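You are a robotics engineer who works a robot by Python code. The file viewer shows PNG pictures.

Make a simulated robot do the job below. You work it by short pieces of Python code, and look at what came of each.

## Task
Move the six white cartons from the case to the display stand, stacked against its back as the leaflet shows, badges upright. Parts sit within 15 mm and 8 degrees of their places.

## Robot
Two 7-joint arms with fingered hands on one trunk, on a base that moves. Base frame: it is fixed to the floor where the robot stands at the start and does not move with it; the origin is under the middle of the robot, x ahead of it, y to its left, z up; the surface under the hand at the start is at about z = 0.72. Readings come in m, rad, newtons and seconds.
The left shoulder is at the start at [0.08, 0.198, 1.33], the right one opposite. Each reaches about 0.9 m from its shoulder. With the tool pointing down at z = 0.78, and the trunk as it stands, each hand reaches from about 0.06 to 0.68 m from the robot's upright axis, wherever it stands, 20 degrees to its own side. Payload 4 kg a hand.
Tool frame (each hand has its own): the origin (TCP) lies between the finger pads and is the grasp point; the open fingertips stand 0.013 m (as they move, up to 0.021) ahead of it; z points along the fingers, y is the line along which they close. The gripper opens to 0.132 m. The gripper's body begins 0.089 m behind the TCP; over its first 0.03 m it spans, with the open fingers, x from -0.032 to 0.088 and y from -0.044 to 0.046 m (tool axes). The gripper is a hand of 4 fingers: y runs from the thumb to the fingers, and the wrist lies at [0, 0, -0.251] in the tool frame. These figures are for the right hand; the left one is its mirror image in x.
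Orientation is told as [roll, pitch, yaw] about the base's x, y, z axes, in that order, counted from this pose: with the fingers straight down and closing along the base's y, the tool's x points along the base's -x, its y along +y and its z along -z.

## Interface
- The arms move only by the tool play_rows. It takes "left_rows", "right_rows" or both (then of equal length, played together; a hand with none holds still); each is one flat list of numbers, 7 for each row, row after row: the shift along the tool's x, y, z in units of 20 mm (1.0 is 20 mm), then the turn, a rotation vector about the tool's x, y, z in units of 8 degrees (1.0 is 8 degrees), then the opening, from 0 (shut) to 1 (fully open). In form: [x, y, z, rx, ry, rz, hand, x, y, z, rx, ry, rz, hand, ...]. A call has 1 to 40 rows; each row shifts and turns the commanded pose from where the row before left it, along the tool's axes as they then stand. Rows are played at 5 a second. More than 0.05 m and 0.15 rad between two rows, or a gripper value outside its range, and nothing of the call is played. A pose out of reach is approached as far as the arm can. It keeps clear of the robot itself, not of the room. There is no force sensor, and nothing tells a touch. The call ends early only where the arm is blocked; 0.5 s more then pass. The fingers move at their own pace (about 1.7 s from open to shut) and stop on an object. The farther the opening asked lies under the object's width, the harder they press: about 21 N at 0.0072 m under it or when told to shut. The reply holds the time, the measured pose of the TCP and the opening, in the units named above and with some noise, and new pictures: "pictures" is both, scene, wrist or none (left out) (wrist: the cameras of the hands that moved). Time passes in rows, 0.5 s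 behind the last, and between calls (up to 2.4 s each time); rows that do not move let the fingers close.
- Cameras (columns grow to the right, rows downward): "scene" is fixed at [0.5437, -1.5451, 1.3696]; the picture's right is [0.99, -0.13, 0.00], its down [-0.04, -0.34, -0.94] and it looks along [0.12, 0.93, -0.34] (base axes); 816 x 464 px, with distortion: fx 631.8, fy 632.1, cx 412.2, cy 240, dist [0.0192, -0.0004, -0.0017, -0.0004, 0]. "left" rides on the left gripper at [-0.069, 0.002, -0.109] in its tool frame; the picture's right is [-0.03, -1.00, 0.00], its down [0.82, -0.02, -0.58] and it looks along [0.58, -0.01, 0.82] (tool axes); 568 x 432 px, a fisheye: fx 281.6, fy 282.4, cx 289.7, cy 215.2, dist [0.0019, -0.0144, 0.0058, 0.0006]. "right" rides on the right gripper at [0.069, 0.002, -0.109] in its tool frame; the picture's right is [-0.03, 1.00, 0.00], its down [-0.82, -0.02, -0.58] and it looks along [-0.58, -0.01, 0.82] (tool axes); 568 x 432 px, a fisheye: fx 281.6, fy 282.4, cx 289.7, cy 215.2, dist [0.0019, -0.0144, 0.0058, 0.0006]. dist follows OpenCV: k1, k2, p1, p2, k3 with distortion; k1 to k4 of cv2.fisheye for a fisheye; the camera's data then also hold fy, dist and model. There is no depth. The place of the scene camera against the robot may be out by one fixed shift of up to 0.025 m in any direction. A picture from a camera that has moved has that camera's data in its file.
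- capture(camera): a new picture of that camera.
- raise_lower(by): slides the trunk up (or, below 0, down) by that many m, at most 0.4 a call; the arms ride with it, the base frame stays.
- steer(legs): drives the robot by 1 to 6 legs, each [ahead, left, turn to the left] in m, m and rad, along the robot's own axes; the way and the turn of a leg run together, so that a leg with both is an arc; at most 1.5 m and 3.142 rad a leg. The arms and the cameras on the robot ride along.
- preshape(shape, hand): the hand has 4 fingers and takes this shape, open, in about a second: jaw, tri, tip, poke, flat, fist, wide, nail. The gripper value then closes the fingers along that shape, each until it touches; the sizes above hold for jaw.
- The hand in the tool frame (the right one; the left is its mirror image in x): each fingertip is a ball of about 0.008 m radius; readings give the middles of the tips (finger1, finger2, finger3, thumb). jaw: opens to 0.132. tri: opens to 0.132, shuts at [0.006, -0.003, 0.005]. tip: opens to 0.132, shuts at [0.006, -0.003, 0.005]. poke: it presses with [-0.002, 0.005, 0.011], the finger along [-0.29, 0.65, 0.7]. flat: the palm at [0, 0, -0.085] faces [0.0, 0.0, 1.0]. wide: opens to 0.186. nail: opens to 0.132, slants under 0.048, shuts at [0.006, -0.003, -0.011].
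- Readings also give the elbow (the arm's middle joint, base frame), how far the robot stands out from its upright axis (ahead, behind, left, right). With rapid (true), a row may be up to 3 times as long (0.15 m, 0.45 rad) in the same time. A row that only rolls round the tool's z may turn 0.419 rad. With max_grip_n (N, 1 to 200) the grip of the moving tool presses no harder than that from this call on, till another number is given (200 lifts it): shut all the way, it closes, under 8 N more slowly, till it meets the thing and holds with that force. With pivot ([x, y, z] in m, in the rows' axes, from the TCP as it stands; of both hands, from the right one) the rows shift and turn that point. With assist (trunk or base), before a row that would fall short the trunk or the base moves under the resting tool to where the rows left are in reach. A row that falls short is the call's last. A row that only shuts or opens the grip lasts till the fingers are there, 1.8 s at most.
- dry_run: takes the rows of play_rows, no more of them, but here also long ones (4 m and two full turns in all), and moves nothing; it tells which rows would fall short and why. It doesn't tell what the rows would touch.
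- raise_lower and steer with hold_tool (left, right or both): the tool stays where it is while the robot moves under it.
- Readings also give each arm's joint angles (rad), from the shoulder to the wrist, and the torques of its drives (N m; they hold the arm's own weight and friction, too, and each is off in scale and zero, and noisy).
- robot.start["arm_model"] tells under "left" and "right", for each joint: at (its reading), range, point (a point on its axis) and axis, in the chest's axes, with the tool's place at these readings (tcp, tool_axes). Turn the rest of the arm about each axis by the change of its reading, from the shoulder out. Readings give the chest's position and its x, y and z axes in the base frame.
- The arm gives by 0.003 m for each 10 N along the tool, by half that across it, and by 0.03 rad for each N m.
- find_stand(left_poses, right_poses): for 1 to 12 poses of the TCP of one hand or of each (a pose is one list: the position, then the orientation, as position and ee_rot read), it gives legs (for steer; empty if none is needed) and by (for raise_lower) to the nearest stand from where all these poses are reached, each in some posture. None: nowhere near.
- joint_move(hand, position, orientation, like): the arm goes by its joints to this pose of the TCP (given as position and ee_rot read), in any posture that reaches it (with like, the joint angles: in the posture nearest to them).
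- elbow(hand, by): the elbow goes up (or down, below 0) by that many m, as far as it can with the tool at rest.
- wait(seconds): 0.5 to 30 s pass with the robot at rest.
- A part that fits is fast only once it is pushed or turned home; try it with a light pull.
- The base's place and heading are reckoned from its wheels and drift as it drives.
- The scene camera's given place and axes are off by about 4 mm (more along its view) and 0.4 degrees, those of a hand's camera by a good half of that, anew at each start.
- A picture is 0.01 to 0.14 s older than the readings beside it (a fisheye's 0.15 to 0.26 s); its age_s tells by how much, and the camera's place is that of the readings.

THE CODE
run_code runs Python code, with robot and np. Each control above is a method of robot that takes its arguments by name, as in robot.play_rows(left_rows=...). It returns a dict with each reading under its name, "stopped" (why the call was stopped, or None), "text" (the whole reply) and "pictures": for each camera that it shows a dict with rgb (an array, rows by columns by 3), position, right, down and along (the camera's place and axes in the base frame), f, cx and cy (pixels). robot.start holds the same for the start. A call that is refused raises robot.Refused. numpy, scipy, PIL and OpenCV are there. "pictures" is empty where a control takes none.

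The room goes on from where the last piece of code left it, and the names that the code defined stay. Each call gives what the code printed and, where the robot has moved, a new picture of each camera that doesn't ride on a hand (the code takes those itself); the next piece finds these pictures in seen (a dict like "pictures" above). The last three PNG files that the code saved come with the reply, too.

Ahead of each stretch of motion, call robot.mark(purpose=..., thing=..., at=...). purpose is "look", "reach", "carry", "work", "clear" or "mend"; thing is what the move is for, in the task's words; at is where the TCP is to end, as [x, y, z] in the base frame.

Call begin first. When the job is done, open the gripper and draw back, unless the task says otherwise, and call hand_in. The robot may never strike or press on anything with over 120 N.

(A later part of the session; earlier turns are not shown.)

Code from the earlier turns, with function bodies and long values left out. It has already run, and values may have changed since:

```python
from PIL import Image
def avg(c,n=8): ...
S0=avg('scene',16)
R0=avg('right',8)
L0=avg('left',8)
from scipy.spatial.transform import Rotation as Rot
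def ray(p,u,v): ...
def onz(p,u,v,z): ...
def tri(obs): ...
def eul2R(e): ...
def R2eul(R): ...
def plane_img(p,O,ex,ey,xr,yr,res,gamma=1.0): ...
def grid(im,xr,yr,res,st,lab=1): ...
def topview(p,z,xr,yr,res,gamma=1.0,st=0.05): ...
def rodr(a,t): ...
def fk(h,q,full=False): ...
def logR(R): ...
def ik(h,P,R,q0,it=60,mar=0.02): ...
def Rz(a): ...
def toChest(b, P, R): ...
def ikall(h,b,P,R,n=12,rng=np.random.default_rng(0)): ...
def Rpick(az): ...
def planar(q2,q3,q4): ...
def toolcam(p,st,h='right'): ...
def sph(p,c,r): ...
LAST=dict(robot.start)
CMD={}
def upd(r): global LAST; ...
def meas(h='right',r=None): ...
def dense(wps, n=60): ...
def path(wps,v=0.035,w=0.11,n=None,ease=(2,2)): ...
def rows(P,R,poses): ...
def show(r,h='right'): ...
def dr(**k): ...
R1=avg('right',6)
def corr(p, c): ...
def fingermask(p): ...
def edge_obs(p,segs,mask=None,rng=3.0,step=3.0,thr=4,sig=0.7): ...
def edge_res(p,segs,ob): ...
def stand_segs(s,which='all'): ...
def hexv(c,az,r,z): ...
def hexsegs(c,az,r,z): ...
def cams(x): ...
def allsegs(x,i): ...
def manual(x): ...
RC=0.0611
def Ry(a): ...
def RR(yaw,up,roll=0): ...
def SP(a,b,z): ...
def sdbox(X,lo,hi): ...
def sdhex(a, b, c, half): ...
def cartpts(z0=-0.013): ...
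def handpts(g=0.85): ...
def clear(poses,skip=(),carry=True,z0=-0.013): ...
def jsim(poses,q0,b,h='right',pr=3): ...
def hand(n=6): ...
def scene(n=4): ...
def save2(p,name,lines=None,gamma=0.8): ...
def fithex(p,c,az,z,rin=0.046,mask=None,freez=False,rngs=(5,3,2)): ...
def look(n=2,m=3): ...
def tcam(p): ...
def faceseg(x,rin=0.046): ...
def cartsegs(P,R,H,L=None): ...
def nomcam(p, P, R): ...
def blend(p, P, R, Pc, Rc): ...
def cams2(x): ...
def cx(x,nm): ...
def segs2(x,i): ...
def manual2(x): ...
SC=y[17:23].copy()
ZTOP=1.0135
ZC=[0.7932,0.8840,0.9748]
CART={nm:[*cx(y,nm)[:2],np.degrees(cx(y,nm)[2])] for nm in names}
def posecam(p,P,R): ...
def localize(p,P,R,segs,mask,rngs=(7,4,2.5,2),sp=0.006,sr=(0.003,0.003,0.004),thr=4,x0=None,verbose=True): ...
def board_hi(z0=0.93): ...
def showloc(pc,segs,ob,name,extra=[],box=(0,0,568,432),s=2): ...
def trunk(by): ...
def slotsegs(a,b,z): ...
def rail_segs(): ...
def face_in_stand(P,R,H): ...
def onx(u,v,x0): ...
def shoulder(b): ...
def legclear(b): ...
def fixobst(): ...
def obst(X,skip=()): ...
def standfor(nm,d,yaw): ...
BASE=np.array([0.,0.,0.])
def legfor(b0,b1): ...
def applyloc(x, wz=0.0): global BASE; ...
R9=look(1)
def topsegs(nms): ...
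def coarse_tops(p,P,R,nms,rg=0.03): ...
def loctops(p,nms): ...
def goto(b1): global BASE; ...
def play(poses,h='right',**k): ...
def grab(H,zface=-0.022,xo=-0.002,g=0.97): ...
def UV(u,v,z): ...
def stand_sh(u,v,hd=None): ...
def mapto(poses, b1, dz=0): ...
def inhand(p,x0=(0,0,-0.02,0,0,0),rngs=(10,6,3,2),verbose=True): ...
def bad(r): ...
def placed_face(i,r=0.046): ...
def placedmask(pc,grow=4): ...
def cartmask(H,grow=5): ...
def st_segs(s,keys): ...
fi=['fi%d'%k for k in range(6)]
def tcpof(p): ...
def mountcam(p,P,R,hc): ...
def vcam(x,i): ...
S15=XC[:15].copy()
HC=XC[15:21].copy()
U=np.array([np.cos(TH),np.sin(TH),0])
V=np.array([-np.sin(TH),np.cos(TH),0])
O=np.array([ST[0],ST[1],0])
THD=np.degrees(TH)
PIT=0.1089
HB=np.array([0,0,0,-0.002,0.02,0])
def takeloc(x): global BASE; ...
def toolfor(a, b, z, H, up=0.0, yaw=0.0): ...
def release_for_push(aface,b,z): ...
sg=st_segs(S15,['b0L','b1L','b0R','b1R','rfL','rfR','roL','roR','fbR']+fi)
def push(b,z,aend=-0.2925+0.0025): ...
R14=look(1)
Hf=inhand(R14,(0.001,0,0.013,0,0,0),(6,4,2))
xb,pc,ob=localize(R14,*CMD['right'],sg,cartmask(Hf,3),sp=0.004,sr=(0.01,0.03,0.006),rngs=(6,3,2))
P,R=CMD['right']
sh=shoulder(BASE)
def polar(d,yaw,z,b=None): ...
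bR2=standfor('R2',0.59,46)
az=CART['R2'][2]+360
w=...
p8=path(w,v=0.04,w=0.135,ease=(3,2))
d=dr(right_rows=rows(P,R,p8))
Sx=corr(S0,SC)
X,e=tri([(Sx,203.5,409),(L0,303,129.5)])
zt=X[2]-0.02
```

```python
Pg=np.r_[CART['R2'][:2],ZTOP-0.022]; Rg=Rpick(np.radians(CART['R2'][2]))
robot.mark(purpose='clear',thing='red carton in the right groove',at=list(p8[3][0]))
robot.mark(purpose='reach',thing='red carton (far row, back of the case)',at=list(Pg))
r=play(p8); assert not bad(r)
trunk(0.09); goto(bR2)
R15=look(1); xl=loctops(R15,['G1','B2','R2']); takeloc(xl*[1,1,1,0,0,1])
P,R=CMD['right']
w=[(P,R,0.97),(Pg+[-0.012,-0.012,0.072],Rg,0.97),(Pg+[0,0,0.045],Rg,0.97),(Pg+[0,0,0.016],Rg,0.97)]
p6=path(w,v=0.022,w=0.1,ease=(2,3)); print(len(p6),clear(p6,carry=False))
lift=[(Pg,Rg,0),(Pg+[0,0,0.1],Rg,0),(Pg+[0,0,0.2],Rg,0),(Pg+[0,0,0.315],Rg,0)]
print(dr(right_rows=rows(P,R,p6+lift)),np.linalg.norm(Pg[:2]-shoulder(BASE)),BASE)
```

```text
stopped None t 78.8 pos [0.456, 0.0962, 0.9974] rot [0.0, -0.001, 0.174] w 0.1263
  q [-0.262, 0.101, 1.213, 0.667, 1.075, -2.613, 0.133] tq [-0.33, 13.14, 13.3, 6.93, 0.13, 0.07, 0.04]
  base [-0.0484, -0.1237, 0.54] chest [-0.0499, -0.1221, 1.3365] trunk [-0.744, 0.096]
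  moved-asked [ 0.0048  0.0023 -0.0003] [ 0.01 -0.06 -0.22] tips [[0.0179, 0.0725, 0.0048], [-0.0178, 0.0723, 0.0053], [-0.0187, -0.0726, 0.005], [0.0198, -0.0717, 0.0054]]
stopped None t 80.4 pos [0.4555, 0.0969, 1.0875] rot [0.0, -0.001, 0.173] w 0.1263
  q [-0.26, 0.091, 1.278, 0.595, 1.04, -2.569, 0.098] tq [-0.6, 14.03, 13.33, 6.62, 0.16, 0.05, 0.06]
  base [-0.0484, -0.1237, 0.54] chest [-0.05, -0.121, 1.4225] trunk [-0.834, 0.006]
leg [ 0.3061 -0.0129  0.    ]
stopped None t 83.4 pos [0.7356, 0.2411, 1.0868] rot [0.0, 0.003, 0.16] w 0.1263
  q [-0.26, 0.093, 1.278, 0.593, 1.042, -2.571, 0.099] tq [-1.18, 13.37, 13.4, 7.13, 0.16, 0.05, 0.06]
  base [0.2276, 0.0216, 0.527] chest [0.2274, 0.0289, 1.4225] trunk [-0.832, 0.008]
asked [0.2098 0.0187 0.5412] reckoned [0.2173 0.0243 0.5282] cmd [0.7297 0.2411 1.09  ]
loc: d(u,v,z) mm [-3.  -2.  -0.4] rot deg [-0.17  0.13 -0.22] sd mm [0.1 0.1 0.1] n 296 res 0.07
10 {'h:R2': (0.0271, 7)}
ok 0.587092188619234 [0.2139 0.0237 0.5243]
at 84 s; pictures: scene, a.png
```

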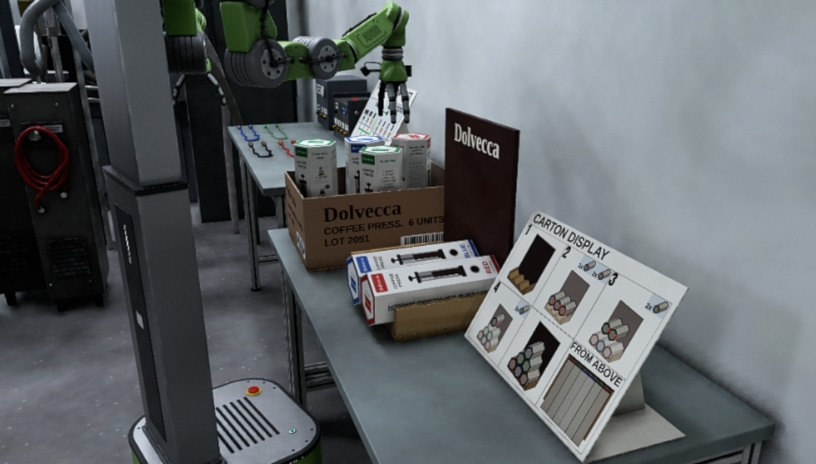

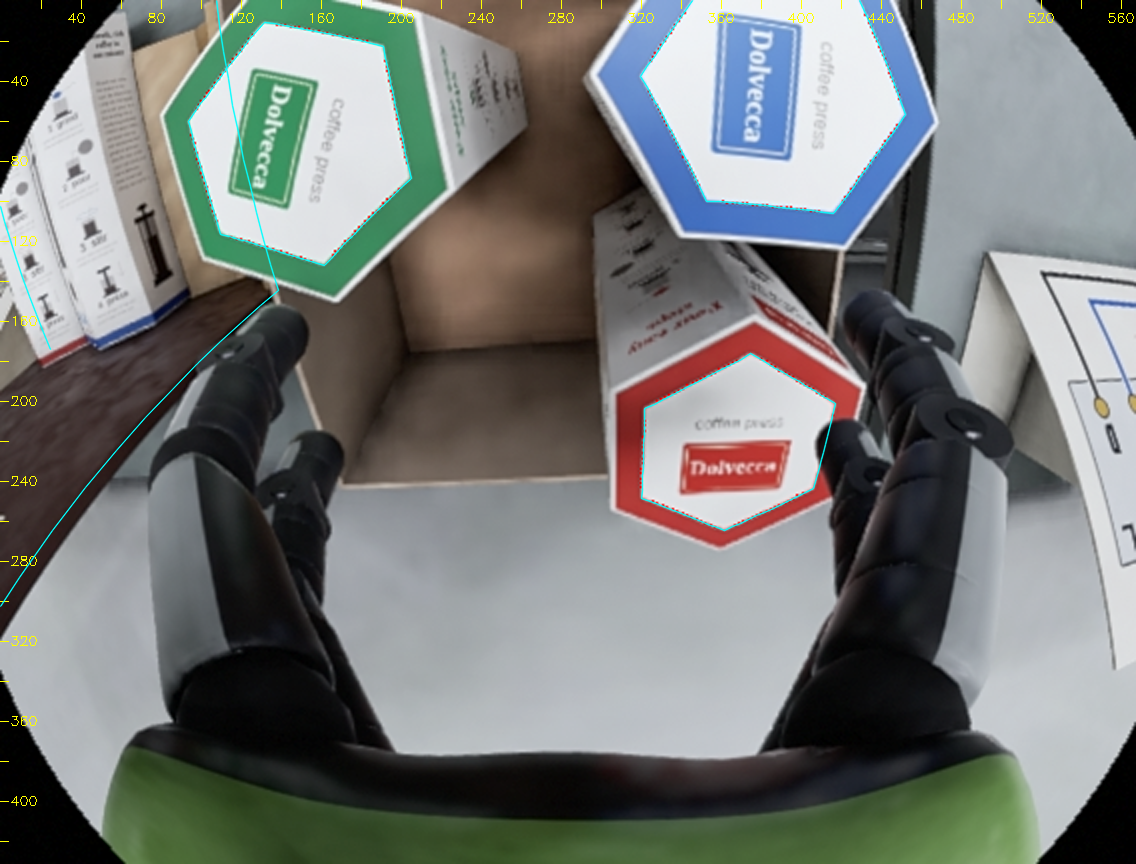

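```python
r=play(p6); assert not bad(r)
R16=avg('right',3); H=inhand(R16,(-0.001,0,-0.005,0,0,0),rngs=(12,8,4,2))
assert abs(H[1])<0.004 and abs(H[0])<0.007 and abs(H[2]+0.005)<0.005
R16=look(1); H=inhand(R16,H,rngs=(4,2))
H=grab(H,xo=-0.0025)
P,R=CMD['right']
pl_=path([(P,R,0),(P+[0,0,0.315],R,0)],v=0.04,ease=(3,2))
bP=stand_sh(0.07,-0.07); dB=np.r_[bP[:2]-BASE[:2],0]; PA=pl_[-1][0]+dB
print(bP,PA,clear(pl_+[(pl_[-1][0]+dB*t,R,0) for t in np.linspace(0,1,12)],('R2',),z0=-0.021))
bL_=PIT-0.0005; vv=O@V+bL_
wc=[(PA,R,0),(polar(0.585,25,1.305,bP),RR(60,2,-108),0),(polar(0.55,8,1.28,bP),RR(46,16,-80),0),(UV(0.545,-0.19,1.19),RR(32,48,-40),0),(UV(0.50,vv+0.012,1.06),RR(19,80,-8),0),(SP(-0.318,bL_,0.98),RR(THD,95),0)]
pc_=path(wc,v=0.035,w=0.11,ease=(3,3)); print(len(pc_),clear(pc_,('R2',),z0=-0.021))
qs=jsim(pl_,LAST['right_joint angles'],(*BASE,1.424),pr=0); qs=jsim(pc_,qs[-1],(*bP,1.424),pr=3)
fin=[(SP(-0.312,bL_,0.84),RR(THD,94),0),(SP(-0.312,bL_,0.793),RR(THD,94),0),(SP(-0.36,bL_,0.795),RR(THD,90),0),(SP(-0.30,bL_,0.795),RR(THD,90),0)]
jsim(fin,qs[-1],(*bP,1.334),pr=1)
print(dr(right_rows=rows(P,R,pl_[2::3]+[pl_[-1]]+mapto(pc_[1::2],bP)+mapto(fin,bP,0.09))))
```

```text
stopped None t 86.4 pos [0.7968, 0.3157, 1.0058] rot [-0.002, -0.001, 0.177] w 0.1263
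  q [-0.278, 0.672, 0.524, 0.48, 0.693, -2.061, -0.248] tq [-0.61, 18.26, 13.58, 7.26, 0.14, 0.04, 0.08]
  base [0.2275, 0.0216, 0.527] chest [0.2266, 0.0282, 1.4218] trunk [-0.832, 0.008]
  moved-asked [0.0014 0.0003 0.0006] [-0.1  -0.08  0.01] tips [[0.0179, 0.0712, 0.0054], [-0.0178, 0.0723, 0.0053], [-0.0187, -0.0726, 0.005], [0.0198, -0.0717, 0.0054]]
in hand: pos [ 0.0021 -0.0007 -0.0068] rot deg [-0.26 -0.14  0.33] 150 0.04
in hand: pos [ 0.0019 -0.0007 -0.0064] rot deg [-0.21 -0.07  0.34] 150 0.05
stopped None t 89.4 pos [0.7928, 0.3141, 0.9915] rot [-0.001, 0.002, 0.17] w 0.1009
  q [-0.281, 0.654, 0.51, 0.489, 0.677, -2.028, -0.253] tq [-0.19, 18.2, 13.48, 7.3, 0.07, -0.03, -0.03]
  base [0.2275, 0.0216, 0.527] chest [0.2265, 0.0283, 1.4218] trunk [-0.832, 0.008]
  moved-asked [-0.      0.0003  0.0011] [-0.08  0.1  -0.06] tips [[0.0183, 0.0568, 0.0057], [-0.0177, 0.0578, 0.0059], [-0.0187, -0.0567, 0.0047], [0.019, -0.0581, 0.0063]]
in hand: pos [-0.0028 -0.0005 -0.0194] rot deg [-0.37 -1.18 -0.28] 150 0.09
[-0.0834  0.0789  0.5243] [0.4873 0.3677 1.3069] {'c:case': (0.0241, 0), 'c:B2': (0.0237, 8), 'c:table': (0.0098, 0), 'c:G2': (0.0254, 21)}
37 {'c:G2': (0.0235, 6), 'c:B2': (0.0247, 5), 'c:G1': (-0.0105, 21), 'c:board': (0.0309, 27)}
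0 [0.493 0.362 1.307] [-0.27  1.16  0.83  0.04  1.17 -2.73  0.23] dq0.01 
3 [0.548 0.305 1.307] [-0.13  1.16  0.8   0.06  1.18 -2.73  0.2 ] dq0.06 
6 [0.607 0.219 1.305] [ 0.05  1.15  0.8   0.08  1.17 -2.71  0.2 ] dq0.06 
9 [0.622 0.125 1.3  ] [ 0.23  0.91  1.14  0.04  1.21 -2.7   0.35] dq0.10 
12 [0.627 0.056 1.289] [ 0.38  0.67  1.37  0.09  1.21 -2.6   0.46] dq0.08 
15 [0.626 0.007 1.272] [ 0.52  0.43  1.54  0.19  1.2  -2.46  0.56] dq0.09 
18 [ 0.611 -0.023  1.25 ] [ 0.63  0.09  1.65  0.46  1.23 -2.33  0.71] dq0.16 
21 [ 0.591 -0.046  1.221] [ 0.74 -0.28  1.66  0.83  1.22 -2.13  0.8 ] dq0.13 
24 [ 0.571 -0.07   1.184] [ 0.87 -0.61  1.57  1.14  1.2  -1.8   0.72] dq0.12 
27 [ 0.555 -0.092  1.142] [ 1.   -0.78  1.4   1.29  1.3  -1.48  0.58] dq0.10 
30 [ 0.542 -0.11   1.093] [ 1.09 -0.82  1.2   1.29  1.5  -1.21  0.39] dq0.09 
33 [ 0.537 -0.126  1.022] [ 1.11 -0.67  0.87  1.16  1.95 -1.01 -0.03] dq0.21 
36 [ 0.537 -0.131  0.98 ] [ 1.09 -0.48  0.62  1.01  2.33 -1.07 -0.33] dq0.06 
0 [ 0.542 -0.13   0.84 ] [ 1.08 -0.31  0.48  0.84  2.44 -1.13 -0.46] dq0.17 
1 [ 0.542 -0.13   0.793] [ 1.08 -0.09  0.29  0.63  2.58 -1.26 -0.6 ] dq0.22 
2 [ 0.496 -0.141  0.795] [ 1.23 -0.32  0.44  0.79  2.36 -1.27 -0.42] dq0.23 
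3 [ 0.554 -0.127  0.795] [ 1.05 -0.17  0.38  0.69  2.47 -1.12 -0.56] dq0.19 
ok
at 89 s; pictures: scene, a.png
```

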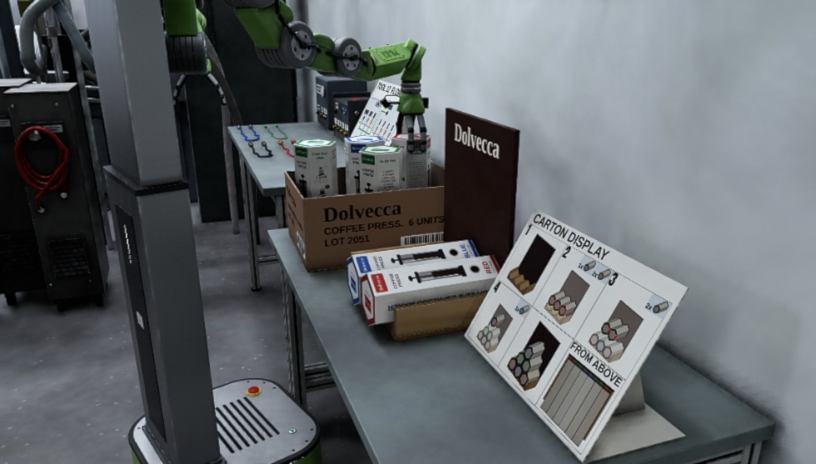

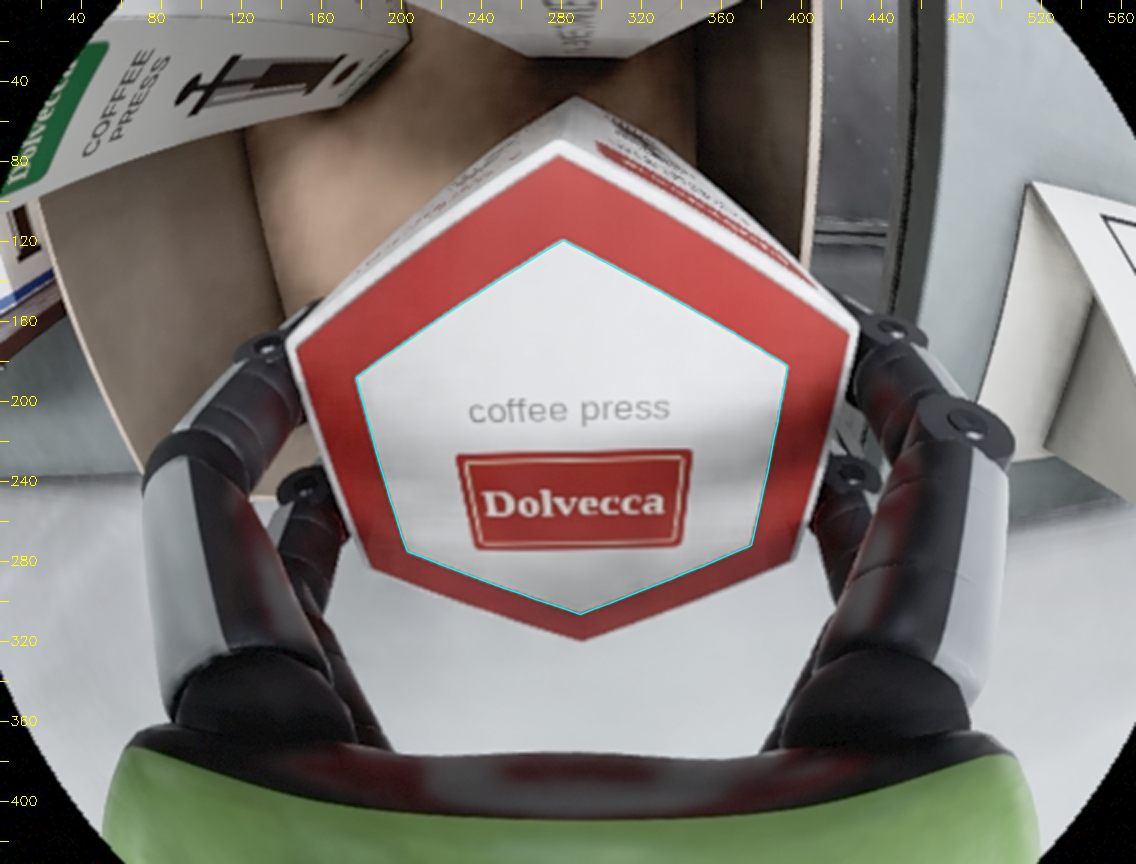

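```python
def wcR2(PA,R,b): return [(PA,R,0),(polar(0.588,24,1.31,b),RR(55,2,-112),0),(polar(0.56,3,1.297,b),RR(36,14,-80),0),(UV(0.555,-0.235,1.21),RR(22,46,-42),0),(UV(0.505,vv,1.07),RR(15,80,-9),0),(SP(-0.318,bL_,0.98),RR(THD,95),0)]
pc_=path(wcR2(PA,R,bP),v=0.037,w=0.115,ease=(3,3)); cl=clear(pc_,('R2',),z0=-0.021); print(len(pc_),cl)
qs=jsim(pl_,LAST['right_joint angles'],(*BASE,1.424),pr=0); qs=jsim(pc_,qs[-1],(*bP,1.424),pr=3)
print(dr(right_rows=rows(P,R,pl_[2::3]+[pl_[-1]]+mapto(pc_[1::2],bP)+mapto(fin,bP,0.09))))
```

```text
37 {'c:G2': (0.0257, 0), 'c:B2': (0.0277, 3), 'c:G1': (0.0259, 11), 'c:board': (0.02, 27)}
0 [0.493 0.362 1.307] [-0.27  1.16  0.83  0.03  1.17 -2.73  0.23] dq0.01 
3 [0.551 0.302 1.309] [-0.12  1.18  0.79  0.06  1.18 -2.73  0.2 ] dq0.06 
6 [0.613 0.212 1.31 ] [ 0.07  1.18  0.77  0.09  1.17 -2.71  0.2 ] dq0.06 
9 [0.632 0.112 1.308] [ 0.25  0.99  1.06  0.04  1.21 -2.72  0.37] dq0.08 
12 [0.64  0.034 1.304] [ 0.41  0.82  1.25  0.04  1.2  -2.65  0.51] dq0.06 
15 [ 0.643 -0.027  1.296] [ 0.54  0.66  1.4   0.1   1.18 -2.54  0.64] dq0.06 
18 [ 0.633 -0.064  1.278] [ 0.66  0.35  1.6   0.23  1.15 -2.37  0.74] dq0.12 
21 [ 0.614 -0.09   1.249] [ 0.76 -0.05  1.66  0.63  1.15 -2.2   0.87] dq0.14 
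24 [ 0.593 -0.108  1.211] [ 0.87 -0.46  1.62  1.02  1.09 -1.87  0.85] dq0.13 
27 [ 0.574 -0.119  1.167] [ 0.97 -0.73  1.46  1.28  1.12 -1.47  0.73] dq0.13 
30 [ 0.556 -0.126  1.112] [ 1.06 -0.82  1.22  1.35  1.34 -1.13  0.5 ] dq0.11 
33 [ 0.541 -0.131  1.032] [ 1.1  -0.67  0.83  1.24  1.89 -0.95  0.  ] dq0.25 
36 [ 0.537 -0.131  0.98 ] [ 1.09 -0.45  0.56  1.07  2.32 -1.07 -0.31] dq0.06 
ok
at 89 s; pictures: scene
```

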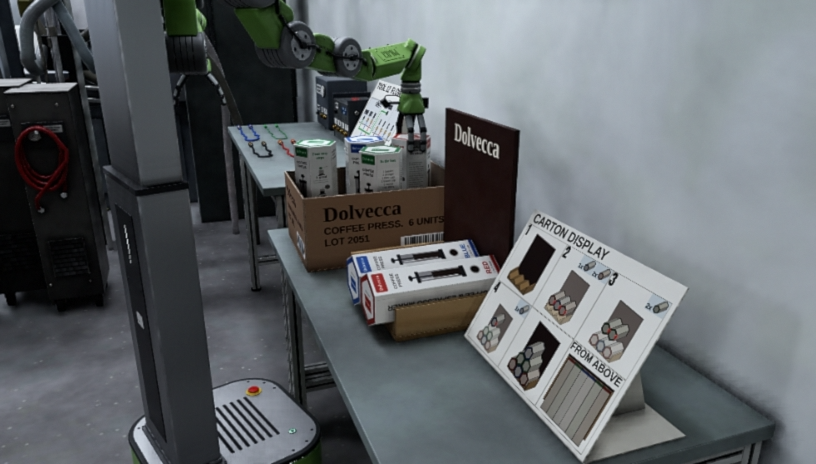

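```python
def wcR2(PA,R,b): return [(PA,R,0),(polar(0.588,24,1.31,b),RR(55,2,-112),0),(polar(0.56,3,1.297,b),RR(36,14,-80),0),(UV(0.545,-0.235,1.205),RR(22,46,-42),0),(UV(0.495,vv,1.07),RR(15,80,-9),0),(SP(-0.318,bL_,0.98),RR(THD,95),0)]
robot.mark(purpose='carry',thing='red carton to the left groove of the stand',at=list(SP(-0.312,bL_,ZC[0])))
r=play(pl_); H=inhand(avg('right',2),H,(5,3,2))
assert not bad(r) and abs(H[2]+0.02)<0.004
CART.pop('R2')
goto(bP)
P,R=CMD['right']
pc_=path(wcR2(P,R,BASE),v=0.037,w=0.115,ease=(3,3)); d=dr(right_rows=rows(P,R,pc_)); cl=clear(pc_,z0=-0.021); print(len(pc_),cl,d)
assert d=='ok' and min(v[0] for v in cl.values())>0.018
r=play(pc_); assert not bad(r)
R17=look(1); H=inhand(R17,H+[0.002,0,0,0,-0.1,0],(14,8,4,2))
S15[12]=-0.2925
sg=st_segs(S15,['b1L','b2L','b1R','b2R','top','zf4','zf5','rfL','fbL']+fi)+placed_face(1)
xa,pc,ob=localize(R17,*CMD['right'],sg,cartmask(H),sp=0.01,sr=(0.003,0.004,0.01),rngs=(10,6,3,2)); showloc(pc,sg,ob,'a.png')
P,R=CMD['right']; face_in_stand(P+xa[:3],Rot.from_rotvec(xa[3:]).as_matrix()@R,H+HB)
```

```text
stopped None t 92.5 pos [0.7905, 0.3143, 1.3041] rot [0.002, 0.002, 0.169] w 0.1002
  q [-0.281, 1.089, 0.925, 0.028, 1.223, -2.78, 0.291] tq [-0.7, 22.05, 14.03, 8.04, 0.09, 0.13, 0.02]
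  base [0.2275, 0.0216, 0.527] chest [0.2277, 0.0287, 1.4232] trunk [-0.832, 0.008]
  moved-asked [-0.0023  0.0002 -0.0024] [ 0.09  0.13 -0.06] tips [[0.0183, 0.0568, 0.0057], [-0.0177, 0.0578, 0.0059], [-0.0187, -0.0567, 0.0047], [0.019, -0.0581, 0.0063]]
in hand: pos [-0.0028 -0.0002 -0.0192] rot deg [-0.27 -1.24 -0.25] 150 0.11
leg [-0.2298  0.1966  0.    ]
stopped None t 95.2 pos [0.4892, 0.3736, 1.3055] rot [0.0, 0.0, 0.171] w 0.1002
  q [-0.281, 1.087, 0.929, 0.024, 1.223, -2.78, 0.291] tq [0.01, 22.71, 13.72, 8.52, 0.04, 0.24, 0.0]
  base [-0.0745, 0.0832, 0.53] chest [-0.0733, 0.0879, 1.4234] trunk [-0.833, 0.007]
asked [-0.0834  0.0789  0.5243] reckoned [-0.087   0.0809  0.5263] cmd [0.4831 0.371  1.3069]
37 {'c:G2': (0.0262, 1), 'c:B2': (0.0277, 3), 'c:G1': (0.026, 11), 'c:board': (0.0321, 26)} ok
stopped None t 103.4 pos [0.5402, -0.1314, 0.9738] rot [3.13, 1.491, 0.202] w 0.0995
  q [1.133, -0.422, 0.466, 1.143, 2.292, -1.082, -0.271] tq [-0.8, 6.73, 12.18, 9.54, 2.18, -0.47, 0.05]
  base [-0.0743, 0.0832, 0.529] chest [-0.073, 0.0838, 1.4207] trunk [-0.833, 0.007]
  moved-asked [-0.001  -0.0025 -0.0048] [-0.14  0.41 -0.18] tips [[0.0183, 0.0568, 0.0057], [-0.0177, 0.0578, 0.0059], [-0.0187, -0.0567, 0.0047], [0.019, -0.0581, 0.0063]]
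in hand: pos [-0.0009 -0.0002 -0.0188] rot deg [ 0.1  -6.18 -0.39] 150 0.1
loc: d(u,v,z) mm [-0.8 -0.6 -5.9] rot deg [ 0.08  0.03 -0.02] sd mm [0.2 0.4 0.4] n 178 res 0.16
face [-0.3374  0.108   0.9716] far end [-0.0484  0.1077  0.9714] roll deg 0.3
at 104 s; pictures: scene, a.png
```

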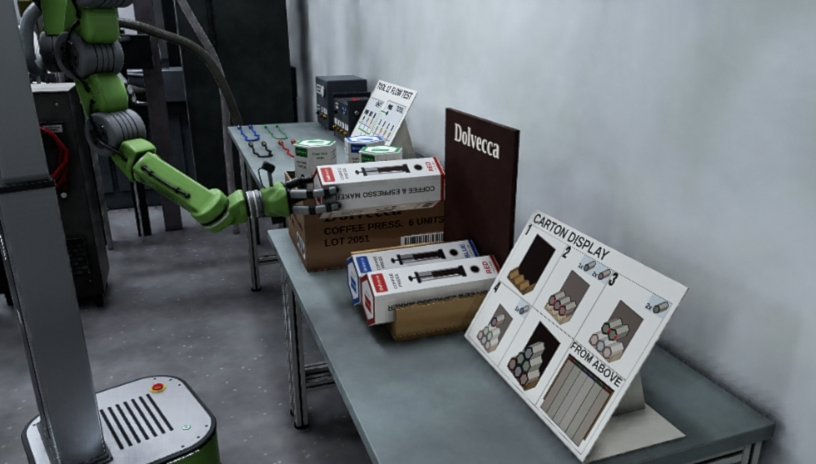

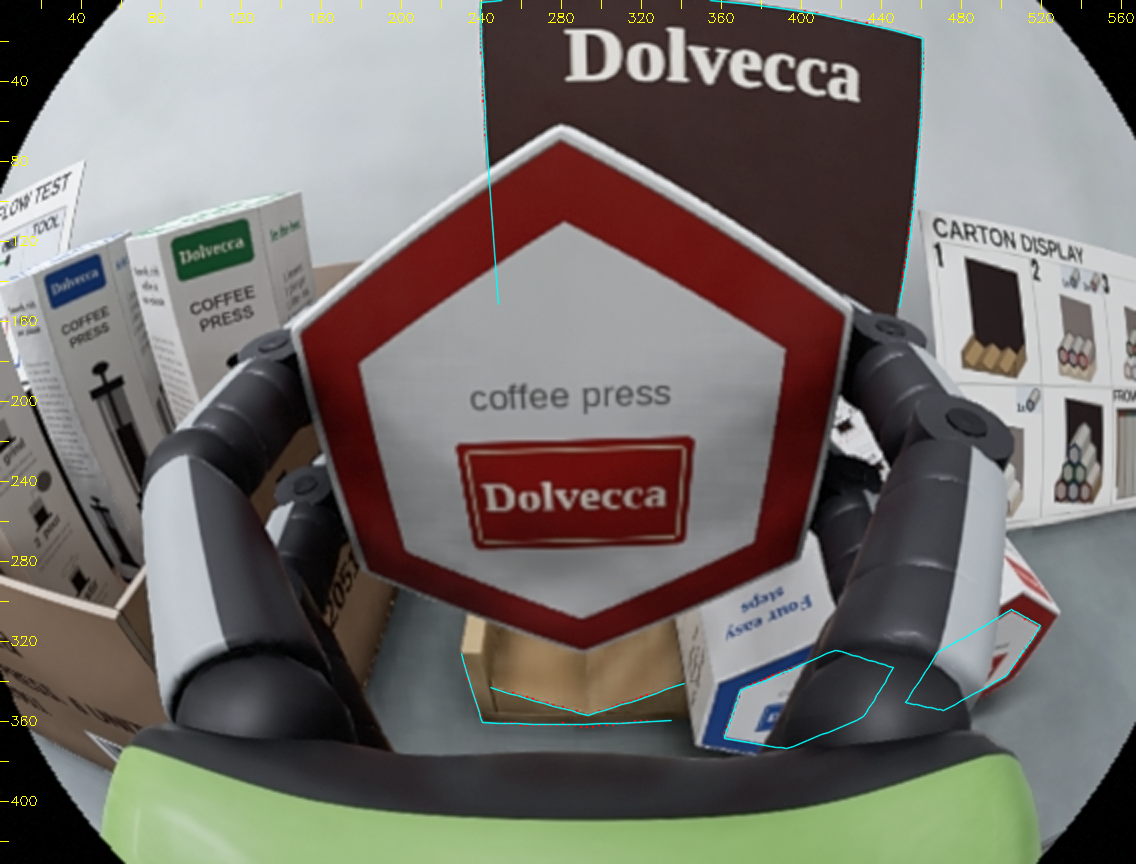

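```python
takeloc(xa); trunk(-0.09)
R18=look(1); H=inhand(R18,H,(4,2))
sg=st_segs(S15,['b0R','b1L','b2L','b1R','b2R','rfL','rfR','fbL']+fi)+placed_face(1)
xb,pc,ob=localize(R18,*CMD['right'],sg,cartmask(H,3),sp=0.0015,sr=(0.002,0.003,0.002),rngs=(4,3,2)); showloc(pc,sg,ob,'c.png')
assert np.abs(xb[:3]).max()<0.005
takeloc(xb); P,R=CMD['right']; face_in_stand(P,R,H+HB)
bL_=0.1081
w=[(P,R,0),(*toolfor(-0.333,bL_,0.866,H),0),(*toolfor(-0.331,bL_,0.83,H),0),(*toolfor(-0.331,bL_,0.7943,H,-1.2),0)]
p7=path(w,v=0.012,w=0.03,ease=(1,3)); d=dr(right_rows=rows(P,R,p7)); print(len(p7),d,clear(p7,z0=-0.02))
if d=='ok':
    r=play(p7); R19=look(1); H2=inhand(R19,H,(8,4,2))
    sg=st_segs(S15,['b0L','b1L','b0R','b1R','rfL','rfR','roL','fbL']+fi)+placed_face(1)
    xb,pc,ob=localize(R19,*CMD['right'],sg,cartmask(H2,3),sp=0.004,sr=(0.01,0.03,0.006),rngs=(9,6,3,2)); showloc(pc,sg,ob,'a.png')
    P,R=CMD['right']; face_in_stand(P+xb[:3],Rot.from_rotvec(xb[3:]).as_matrix()@R,H2+HB)
```

```text
stopped None t 105.4 pos [0.5413, -0.131, 0.8837] rot [3.129, 1.488, 0.199] w 0.0995
  q [1.133, -0.377, 0.368, 1.206, 2.283, -1.075, -0.262] tq [-0.58, 6.98, 10.33, 9.7, 2.31, -0.59, 0.0]
  base [-0.0743, 0.0832, 0.529] chest [-0.0734, 0.0838, 1.3352] trunk [-0.743, 0.097]
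in hand: pos [-0.0009 -0.0002 -0.0187] rot deg [ 0.07 -6.2  -0.41] 150 0.1
loc: d(u,v,z) mm [1.4 0.3 0.1] rot deg [-0.09 -0.18 -0.09] sd mm [0.2 0.2 0.4] n 151 res 0.26
face [-0.336   0.1083  0.8816] far end [-0.047   0.1075  0.8821] roll deg 0.45
10 ok {'c:p0': (0.0024, 9), 'h:p0': (0.0025, 4), 'c:rails': (0.0019, 9), 'c:board': (0.0391, 4), 'c:bed': (0.0054, 9), 'c:table': (0.0121, 9)}
stopped None t 109.0 pos [0.5463, -0.1272, 0.7979] rot [-2.985, 1.502, 0.369] w 0.0996
  q [1.11, -0.08, 0.129, 0.841, 2.517, -1.229, -0.525] tq [-0.64, 7.93, 8.25, 7.25, 1.29, -1.28, 0.14]
  base [-0.0743, 0.0832, 0.529] chest [-0.0733, 0.0835, 1.3352] trunk [-0.743, 0.097]
  moved-asked [-0.0001  0.0029  0.0021] [ 0.21  0.01 -0.2 ] tips [[0.0183, 0.0568, 0.0057], [-0.0177, 0.0578, 0.0059], [-0.0187, -0.0567, 0.0047], [0.0186, -0.0577, 0.0058]]
in hand: pos [-0.0012 -0.0002 -0.0187] rot deg [-0.06 -5.5  -0.42] 150 0.11
loc: d(u,v,z) mm [0.6 1.7 1.1] rot deg [ 0.51 -0.67 -0.01] sd mm [0.2 0.2 0.2] n 159 res 0.17
face [-0.3303  0.1099  0.7949] far end [-0.0413  0.1091  0.7962] roll deg -0.35
at 110 s; pictures: scene, c.png, a.png
```

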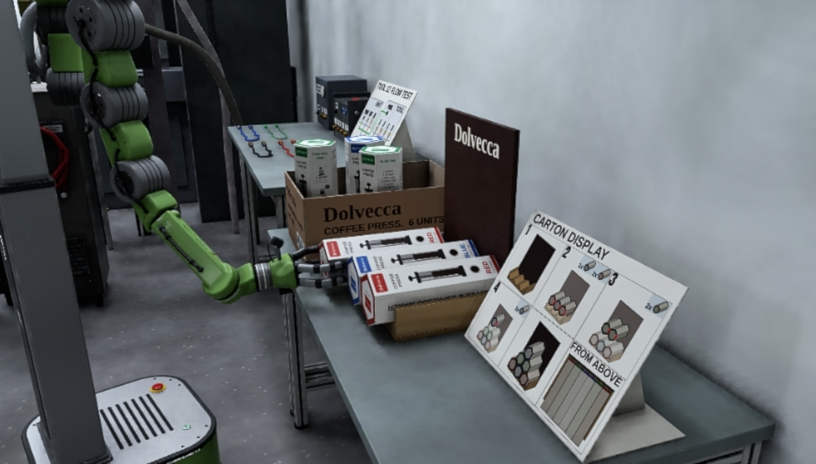

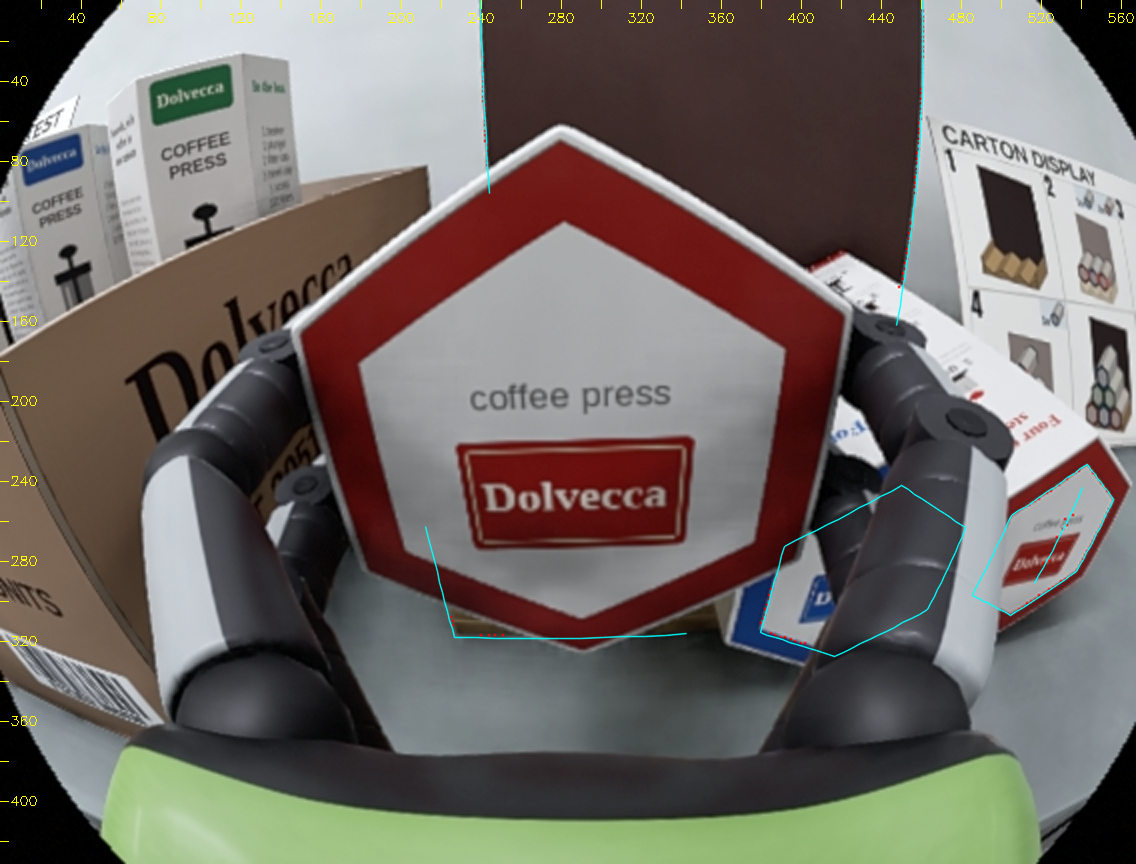

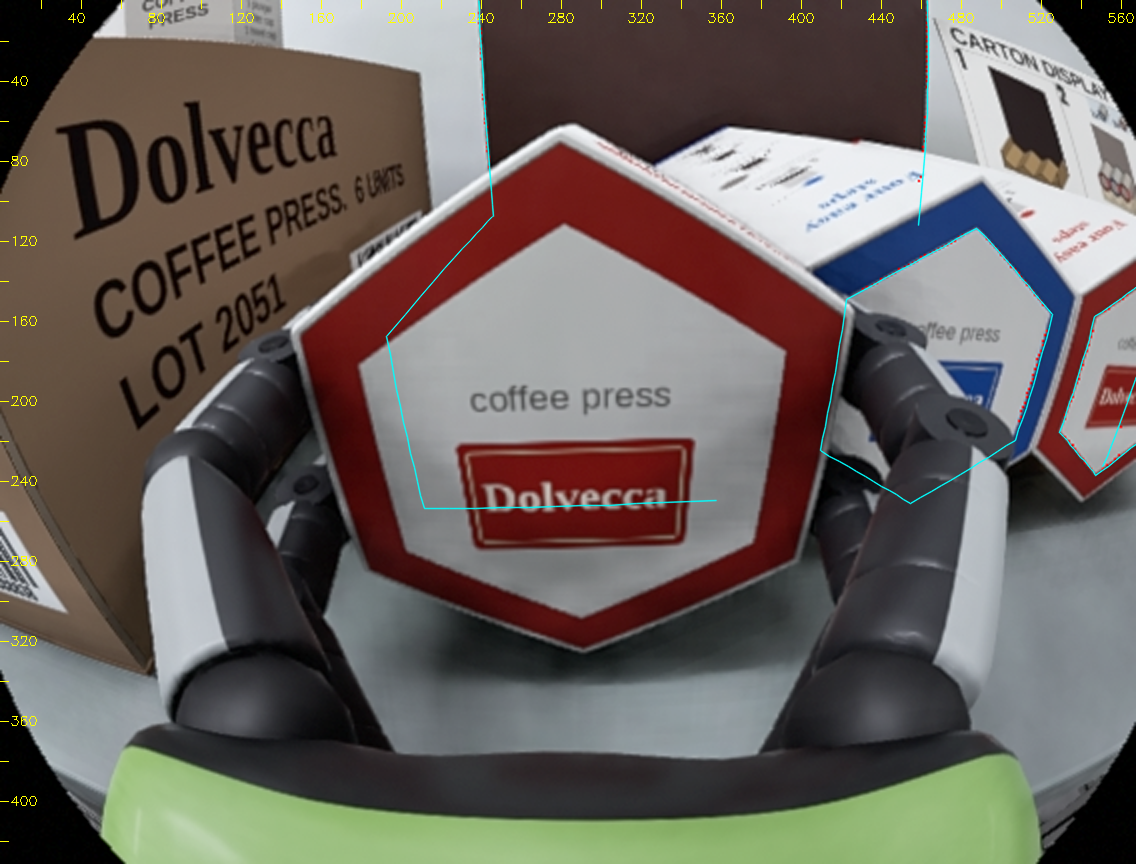

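```python
takeloc(xb*[1,1,1,0,0,1])
robot.mark(purpose='work',thing='push the red carton against the back of the stand',at=list(SP(-0.303,PIT,ZC[0])))
r=release_for_push(-0.3305,PIT,ZC[0]); assert not bad(r)
R20=avg('right',3); Hf=inhand(R20,(0.002,0,0.027,0,0,0),(12,8,4,2))
assert abs(Hf[2]-0.027)<0.006 and abs(Hf[1])<0.004 and abs(Hf[0])<0.007
r=push(PIT,ZC[0]+0.001)
R21=look(1); Hf=inhand(R21,(0.001,0,0.016,0,0,0),(6,4,2))
sg=st_segs(S15,['b1L','b0L','b1R']+fi)+placed_face(1)
xb,pc,ob=localize(R21,*CMD['right'],sg,cartmask(Hf,3),sp=0.004,sr=(0.005,0.01,0.006),rngs=(6,3,2)); showloc(pc,sg,ob,'a.png')
P,R=CMD['right']; face_in_stand(P+xb[:3],Rot.from_rotvec(xb[3:]).as_matrix()@R,Hf)
```

```text
5 ok
stopped None t 114.9 pos [0.5029, -0.1387, 0.7917] rot [-0.252, 1.569, 3.107] w 0.0594
  q [1.265, -0.223, 0.194, 0.969, 2.323, -1.274, -0.377] tq [-0.55, 4.34, 6.12, 5.71, 0.89, -0.23, 0.02]
  base [-0.0743, 0.0832, 0.529] chest [-0.0742, 0.0848, 1.334] trunk [-0.743, 0.097]
  moved-asked [ 0.0011 -0.0011  0.0002] [0.   0.1  0.08] tips [[0.018, 0.0368, 0.0049], [-0.0181, 0.0369, 0.0046], [-0.0178, -0.0378, 0.0054], [0.0179, -0.0381, 0.0054]]
in hand: pos [0.0005 0.0024 0.0253] rot deg [ 0.14 -0.09  0.02] 131 0.06
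stopped None t 117.0 pos [0.5532, -0.129, 0.7929] rot [-0.534, 1.566, 2.826] w 0.0594
  q [1.098, -0.112, 0.164, 0.892, 2.402, -1.122, -0.487] tq [-1.39, 8.16, 8.78, 7.01, 0.73, -0.21, 0.06]
  base [-0.0744, 0.0832, 0.529] chest [-0.0749, 0.0838, 1.3341] trunk [-0.743, 0.097]
  moved-asked [-0.0029 -0.0021 -0.0018] [0.08 0.26 0.06] tips [[0.0177, 0.0378, 0.0055], [-0.0181, 0.0369, 0.0046], [-0.0178, -0.0378, 0.0054], [0.0179, -0.0381, 0.0054]]
in hand: pos [0.     0.0018 0.0168] rot deg [-0.12  0.07 -0.09] 125 0.04
loc: d(u,v,z) mm [-2.  -0.1 -0.9] rot deg [ 0.45 -0.26  0.42] sd mm [0.2 0.2 0.2] n 130 res 0.12
face [-0.2882  0.1071  0.7934] far end [0.0007 0.1086 0.7955] roll deg -0.29
at 117 s; pictures: scene, a.png
```

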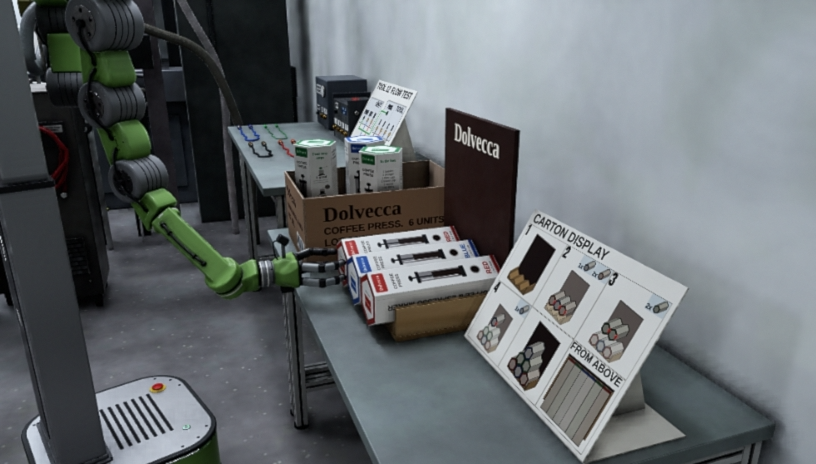

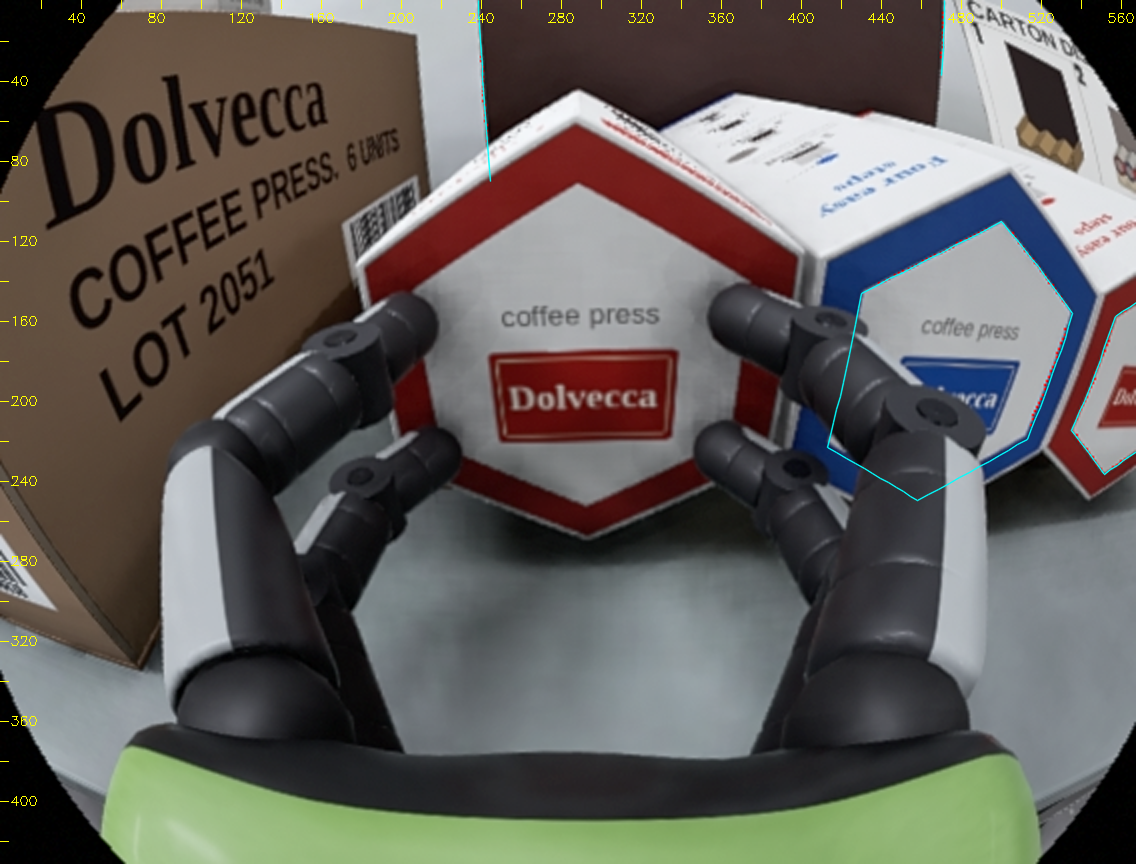

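```python
takeloc(xb*[1,1,1,0,0,0.5]); PLACED=[(-0.0035,-0.0003,ZC[0]),(0,-PIT,ZC[0]),(0,PIT,ZC[0])]
ZC=[0.7932,0.7932+(2*RC*0.866-PIT/4)/0.866,0]; ZC[2]=2*ZC[1]-ZC[0]; print(ZC)
bG=stand_sh(0.17,-0.15,np.radians(15)); print(bG,BASE,legclear(bG))
P,R=CMD['right']; uo=O@U; vo=O@V
w=[(P,R,0.45),(SP(-0.335,PIT,0.805),RR(THD,87),0.5),(SP(-0.36,PIT,0.86),RR(20,64,-8),0.6),(SP(-0.345,PIT+0.005,0.92),RR(32,32,-25),0.8)]
p8=path(w,v=0.04,w=0.135,ease=(3,2)); d=dr(right_rows=rows(P,R,p8)); print(len(p8),clear(p8,carry=False),d)
qs=jsim(p8,LAST['right_joint angles'],(*BASE,1.336),pr=3)
def viaBase(pose,b0,b1,dz=0):
    Q=Rz(b1[2]-b0[2]); return (Q@(pose[0]-np.r_[b0[:2],0])+np.r_[b1[:2],dz],Q@pose[1],pose[2])
st_=viaBase(p8[-1],BASE,bG,0.09); print('after step',st_[0],clear([viaBase(p8[-1],BASE,BASE+(bG-BASE)*t,0.09) for t in np.linspace(0,1,8)],carry=False))
def pickpose(nm): return np.r_[CART[nm][:2],ZTOP-0.022],Rpick(np.radians(CART[nm][2]))
Pg,Rg=pickpose('G1')
w=[st_,(np.array([0.64,-0.05,1.075]),RR(40,10,-25),0.92),(Pg+[-0.005,-0.012,0.075],Rg,0.97)]
p9=path(w,v=0.04,w=0.13); print(len(p9),clear(p9,carry=False)); qs=jsim(p9+[(Pg,Rg,0)],qs[-1],(*bG,1.424),pr=3)
b1=PIT/2
def wcG1(Pg,Rg): return [(Pg,Rg,0),(Pg+[0,0,0.11],Rg,0),(Pg+[0,0,0.222],Rg,0),(UV(0.655,-0.14,1.222),RR(42,6,-25),0),(UV(0.57,-0.25,1.18),RR(28,36,-18),0),(UV(0.515,vo+b1,1.085),RR(17,74,-5),0),(SP(-0.292,b1,0.985),RR(THD,95),0)]
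pc_=path(wcG1(Pg,Rg),v=0.035,w=0.11,ease=(3,3)); print(len(pc_),clear(pc_,('G1',),z0=-0.021)); qs=jsim(pc_,qs[-1],(*bG,1.424),pr=3)
for b in(b1,-b1,0):
    z=ZC[1] if b else ZC[2]
    jsim([(SP(-0.27,b,z),RR(THD,94),0),(SP(-0.36,b,z),RR(THD,90),0)],qs[-1],(*bG,1.424),pr=1)
for nm in('G2','B2'):
    a,b=pickpose(nm); q0=np.array([-0.5,0.6,0.5,0.5,0.7,-2.1,-1.2 if nm=='G2' else 1.4]); jsim([(a+[0,0,z],b,0) for z in(0,0.1,0.17,0.2,0.222)],q0,(*bG,1.424),pr=1)
```

```text
[0.7932, 0.8839623556581986, 0.9747247113163972]
[0.0716 0.0614 0.2618] [-0.0884  0.081   0.5279] 0.09488262719276039
13 {'h:p0': (0.0109, 0), 'h:p2': (0.0081, 0)} ok
0 [ 0.542 -0.13   0.796] [ 1.08 -0.11  0.17  0.89  2.39 -1.11 -0.49] dq0.02 
3 [ 0.502 -0.139  0.832] [ 1.21 -0.47  0.47  1.26  1.79 -1.07  0.03] dq0.26 
6 [ 0.496 -0.14   0.871] [ 1.2  -0.58  0.74  1.41  1.34 -1.34  0.48] dq0.12 
9 [ 0.5   -0.137  0.904] [ 1.08 -0.53  0.93  1.41  1.16 -1.7   0.74] dq0.12 
12 [ 0.509 -0.132  0.92 ] [ 0.98 -0.43  1.02  1.33  1.09 -1.94  0.85] dq0.03 
after step [ 0.592  -0.3011  1.01  ] {}
14 {}
0 [ 0.594 -0.291  1.014] [ 0.94 -0.44  1.05  1.34  1.09 -1.97  0.88] dq0.04 
3 [ 0.61  -0.199  1.05 ] [ 0.64 -0.47  1.22  1.29  1.07 -2.22  1.15] dq0.11 
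6 [ 0.631 -0.093  1.073] [ 0.31 -0.36  1.34  1.08  1.07 -2.41  1.42] dq0.11 
9 [0.654 0.015 1.075] [ 0.02 -0.08  1.28  0.79  1.01 -2.46  1.58] dq0.11 
12 [0.676 0.112 1.068] [-0.17  0.31  1.02  0.55  0.91 -2.39  1.61] dq0.11 
14 [0.683 0.135 0.992] [-0.21  0.42  0.71  0.59  0.74 -2.14  1.46] dq0.27 
30 {'c:case': (0.0184, 6), 'c:table': (0.0088, 0), 'c:board': (0.0197, 29)}
0 [0.683 0.135 0.999] [-0.21  0.42  0.73  0.59  0.75 -2.16  1.48] dq0.02 
3 [0.683 0.135 1.077] [-0.21  0.42  0.93  0.52  0.91 -2.4   1.63] dq0.10 
6 [0.683 0.135 1.18 ] [-0.21  0.55  1.15  0.29  1.1  -2.64  1.82] dq0.09 
9 [0.677 0.067 1.221] [-0.08  0.41  1.48  0.19  1.22 -2.76  1.88] dq0.13 
12 [ 0.659 -0.032  1.218] [ 0.15 -0.02  1.66  0.59  1.41 -2.86  1.95] dq0.27 ERR 0.002
15 [ 0.627 -0.093  1.196] [ 0.39 -0.39  1.47  1.31  1.43 -2.67  1.84] dq0.23 
18 [ 0.601 -0.134  1.168] [ 0.64 -0.53  1.1   1.82  1.35 -2.27  1.57] dq0.15 
21 [ 0.578 -0.166  1.133] [ 0.9  -0.64  0.74  2.06  1.37 -1.8   1.17] dq0.15 
24 [ 0.568 -0.18   1.083] [ 1.06 -0.68  0.44  2.01  1.58 -1.4   0.67] dq0.18 
27 [ 0.571 -0.179  1.007] [ 1.05 -0.52  0.17  1.69  2.06 -1.22  0.05] dq0.18 
29 [ 0.574 -0.178  0.985] [ 1.02 -0.44  0.1   1.56  2.23 -1.24 -0.12] dq0.05 
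0 [ 0.595 -0.174  0.884] [ 0.93 -0.14 -0.07  1.1   2.46 -1.3  -0.47] dq0.46 
1 [ 0.507 -0.193  0.884] [ 1.41 -0.31 -0.03  1.27  2.2  -1.68 -0.13] dq0.48 
0 [ 0.619 -0.28   0.884] [ 1.17  0.18 -0.11  0.77  2.37 -1.54 -0.33] dq0.79 
1 [ 0.531 -0.299  0.884] [ 1.49 -0.   -0.04  1.    2.19 -1.77 -0.06] dq0.32 
0 [ 0.607 -0.227  0.975] [ 1.07 -0.27  0.1   1.41  2.19 -1.28 -0.06] dq0.17 
1 [ 0.519 -0.246  0.975] [ 1.46 -0.4   0.14  1.54  2.14 -1.71  0.22] dq0.43 
0 [0.506 0.255 0.992] [-0.61  0.06  0.95  0.82  0.85 -2.32 -1.16] dq0.54 
1 [0.506 0.255 1.092] [-0.61  0.07  1.25  0.68  1.11 -2.65 -0.91] dq0.34 
2 [0.506 0.255 1.162] [-0.61  0.14  1.48  0.43  1.27 -2.84 -0.74] dq0.25 
3 [0.506 0.255 1.192] [-0.61  0.2   1.58  0.27  1.3  -2.86 -0.72] dq0.16 
4 [0.506 0.255 1.214] [-0.61  0.27  1.65  0.14  1.3  -2.86 -0.72] dq0.13 
0 [0.648 0.294 0.992] [-0.47  0.9   0.24  0.42  0.61 -1.9   1.21] dq0.30 
1 [0.648 0.294 1.092] [-0.47  0.85  0.52  0.42  0.8  -2.23  1.4 ] dq0.34 
2 [0.648 0.294 1.162] [-0.47  0.92  0.63  0.33  0.91 -2.4   1.51] dq0.17 
3 [0.648 0.294 1.192] [-0.47  0.97  0.66  0.27  0.95 -2.46  1.55] dq0.06 
4 [0.648 0.294 1.214] [-0.47  1.02  0.68  0.23  0.98 -2.49  1.58] dq0.05
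at 117 s; pictures: scene
```

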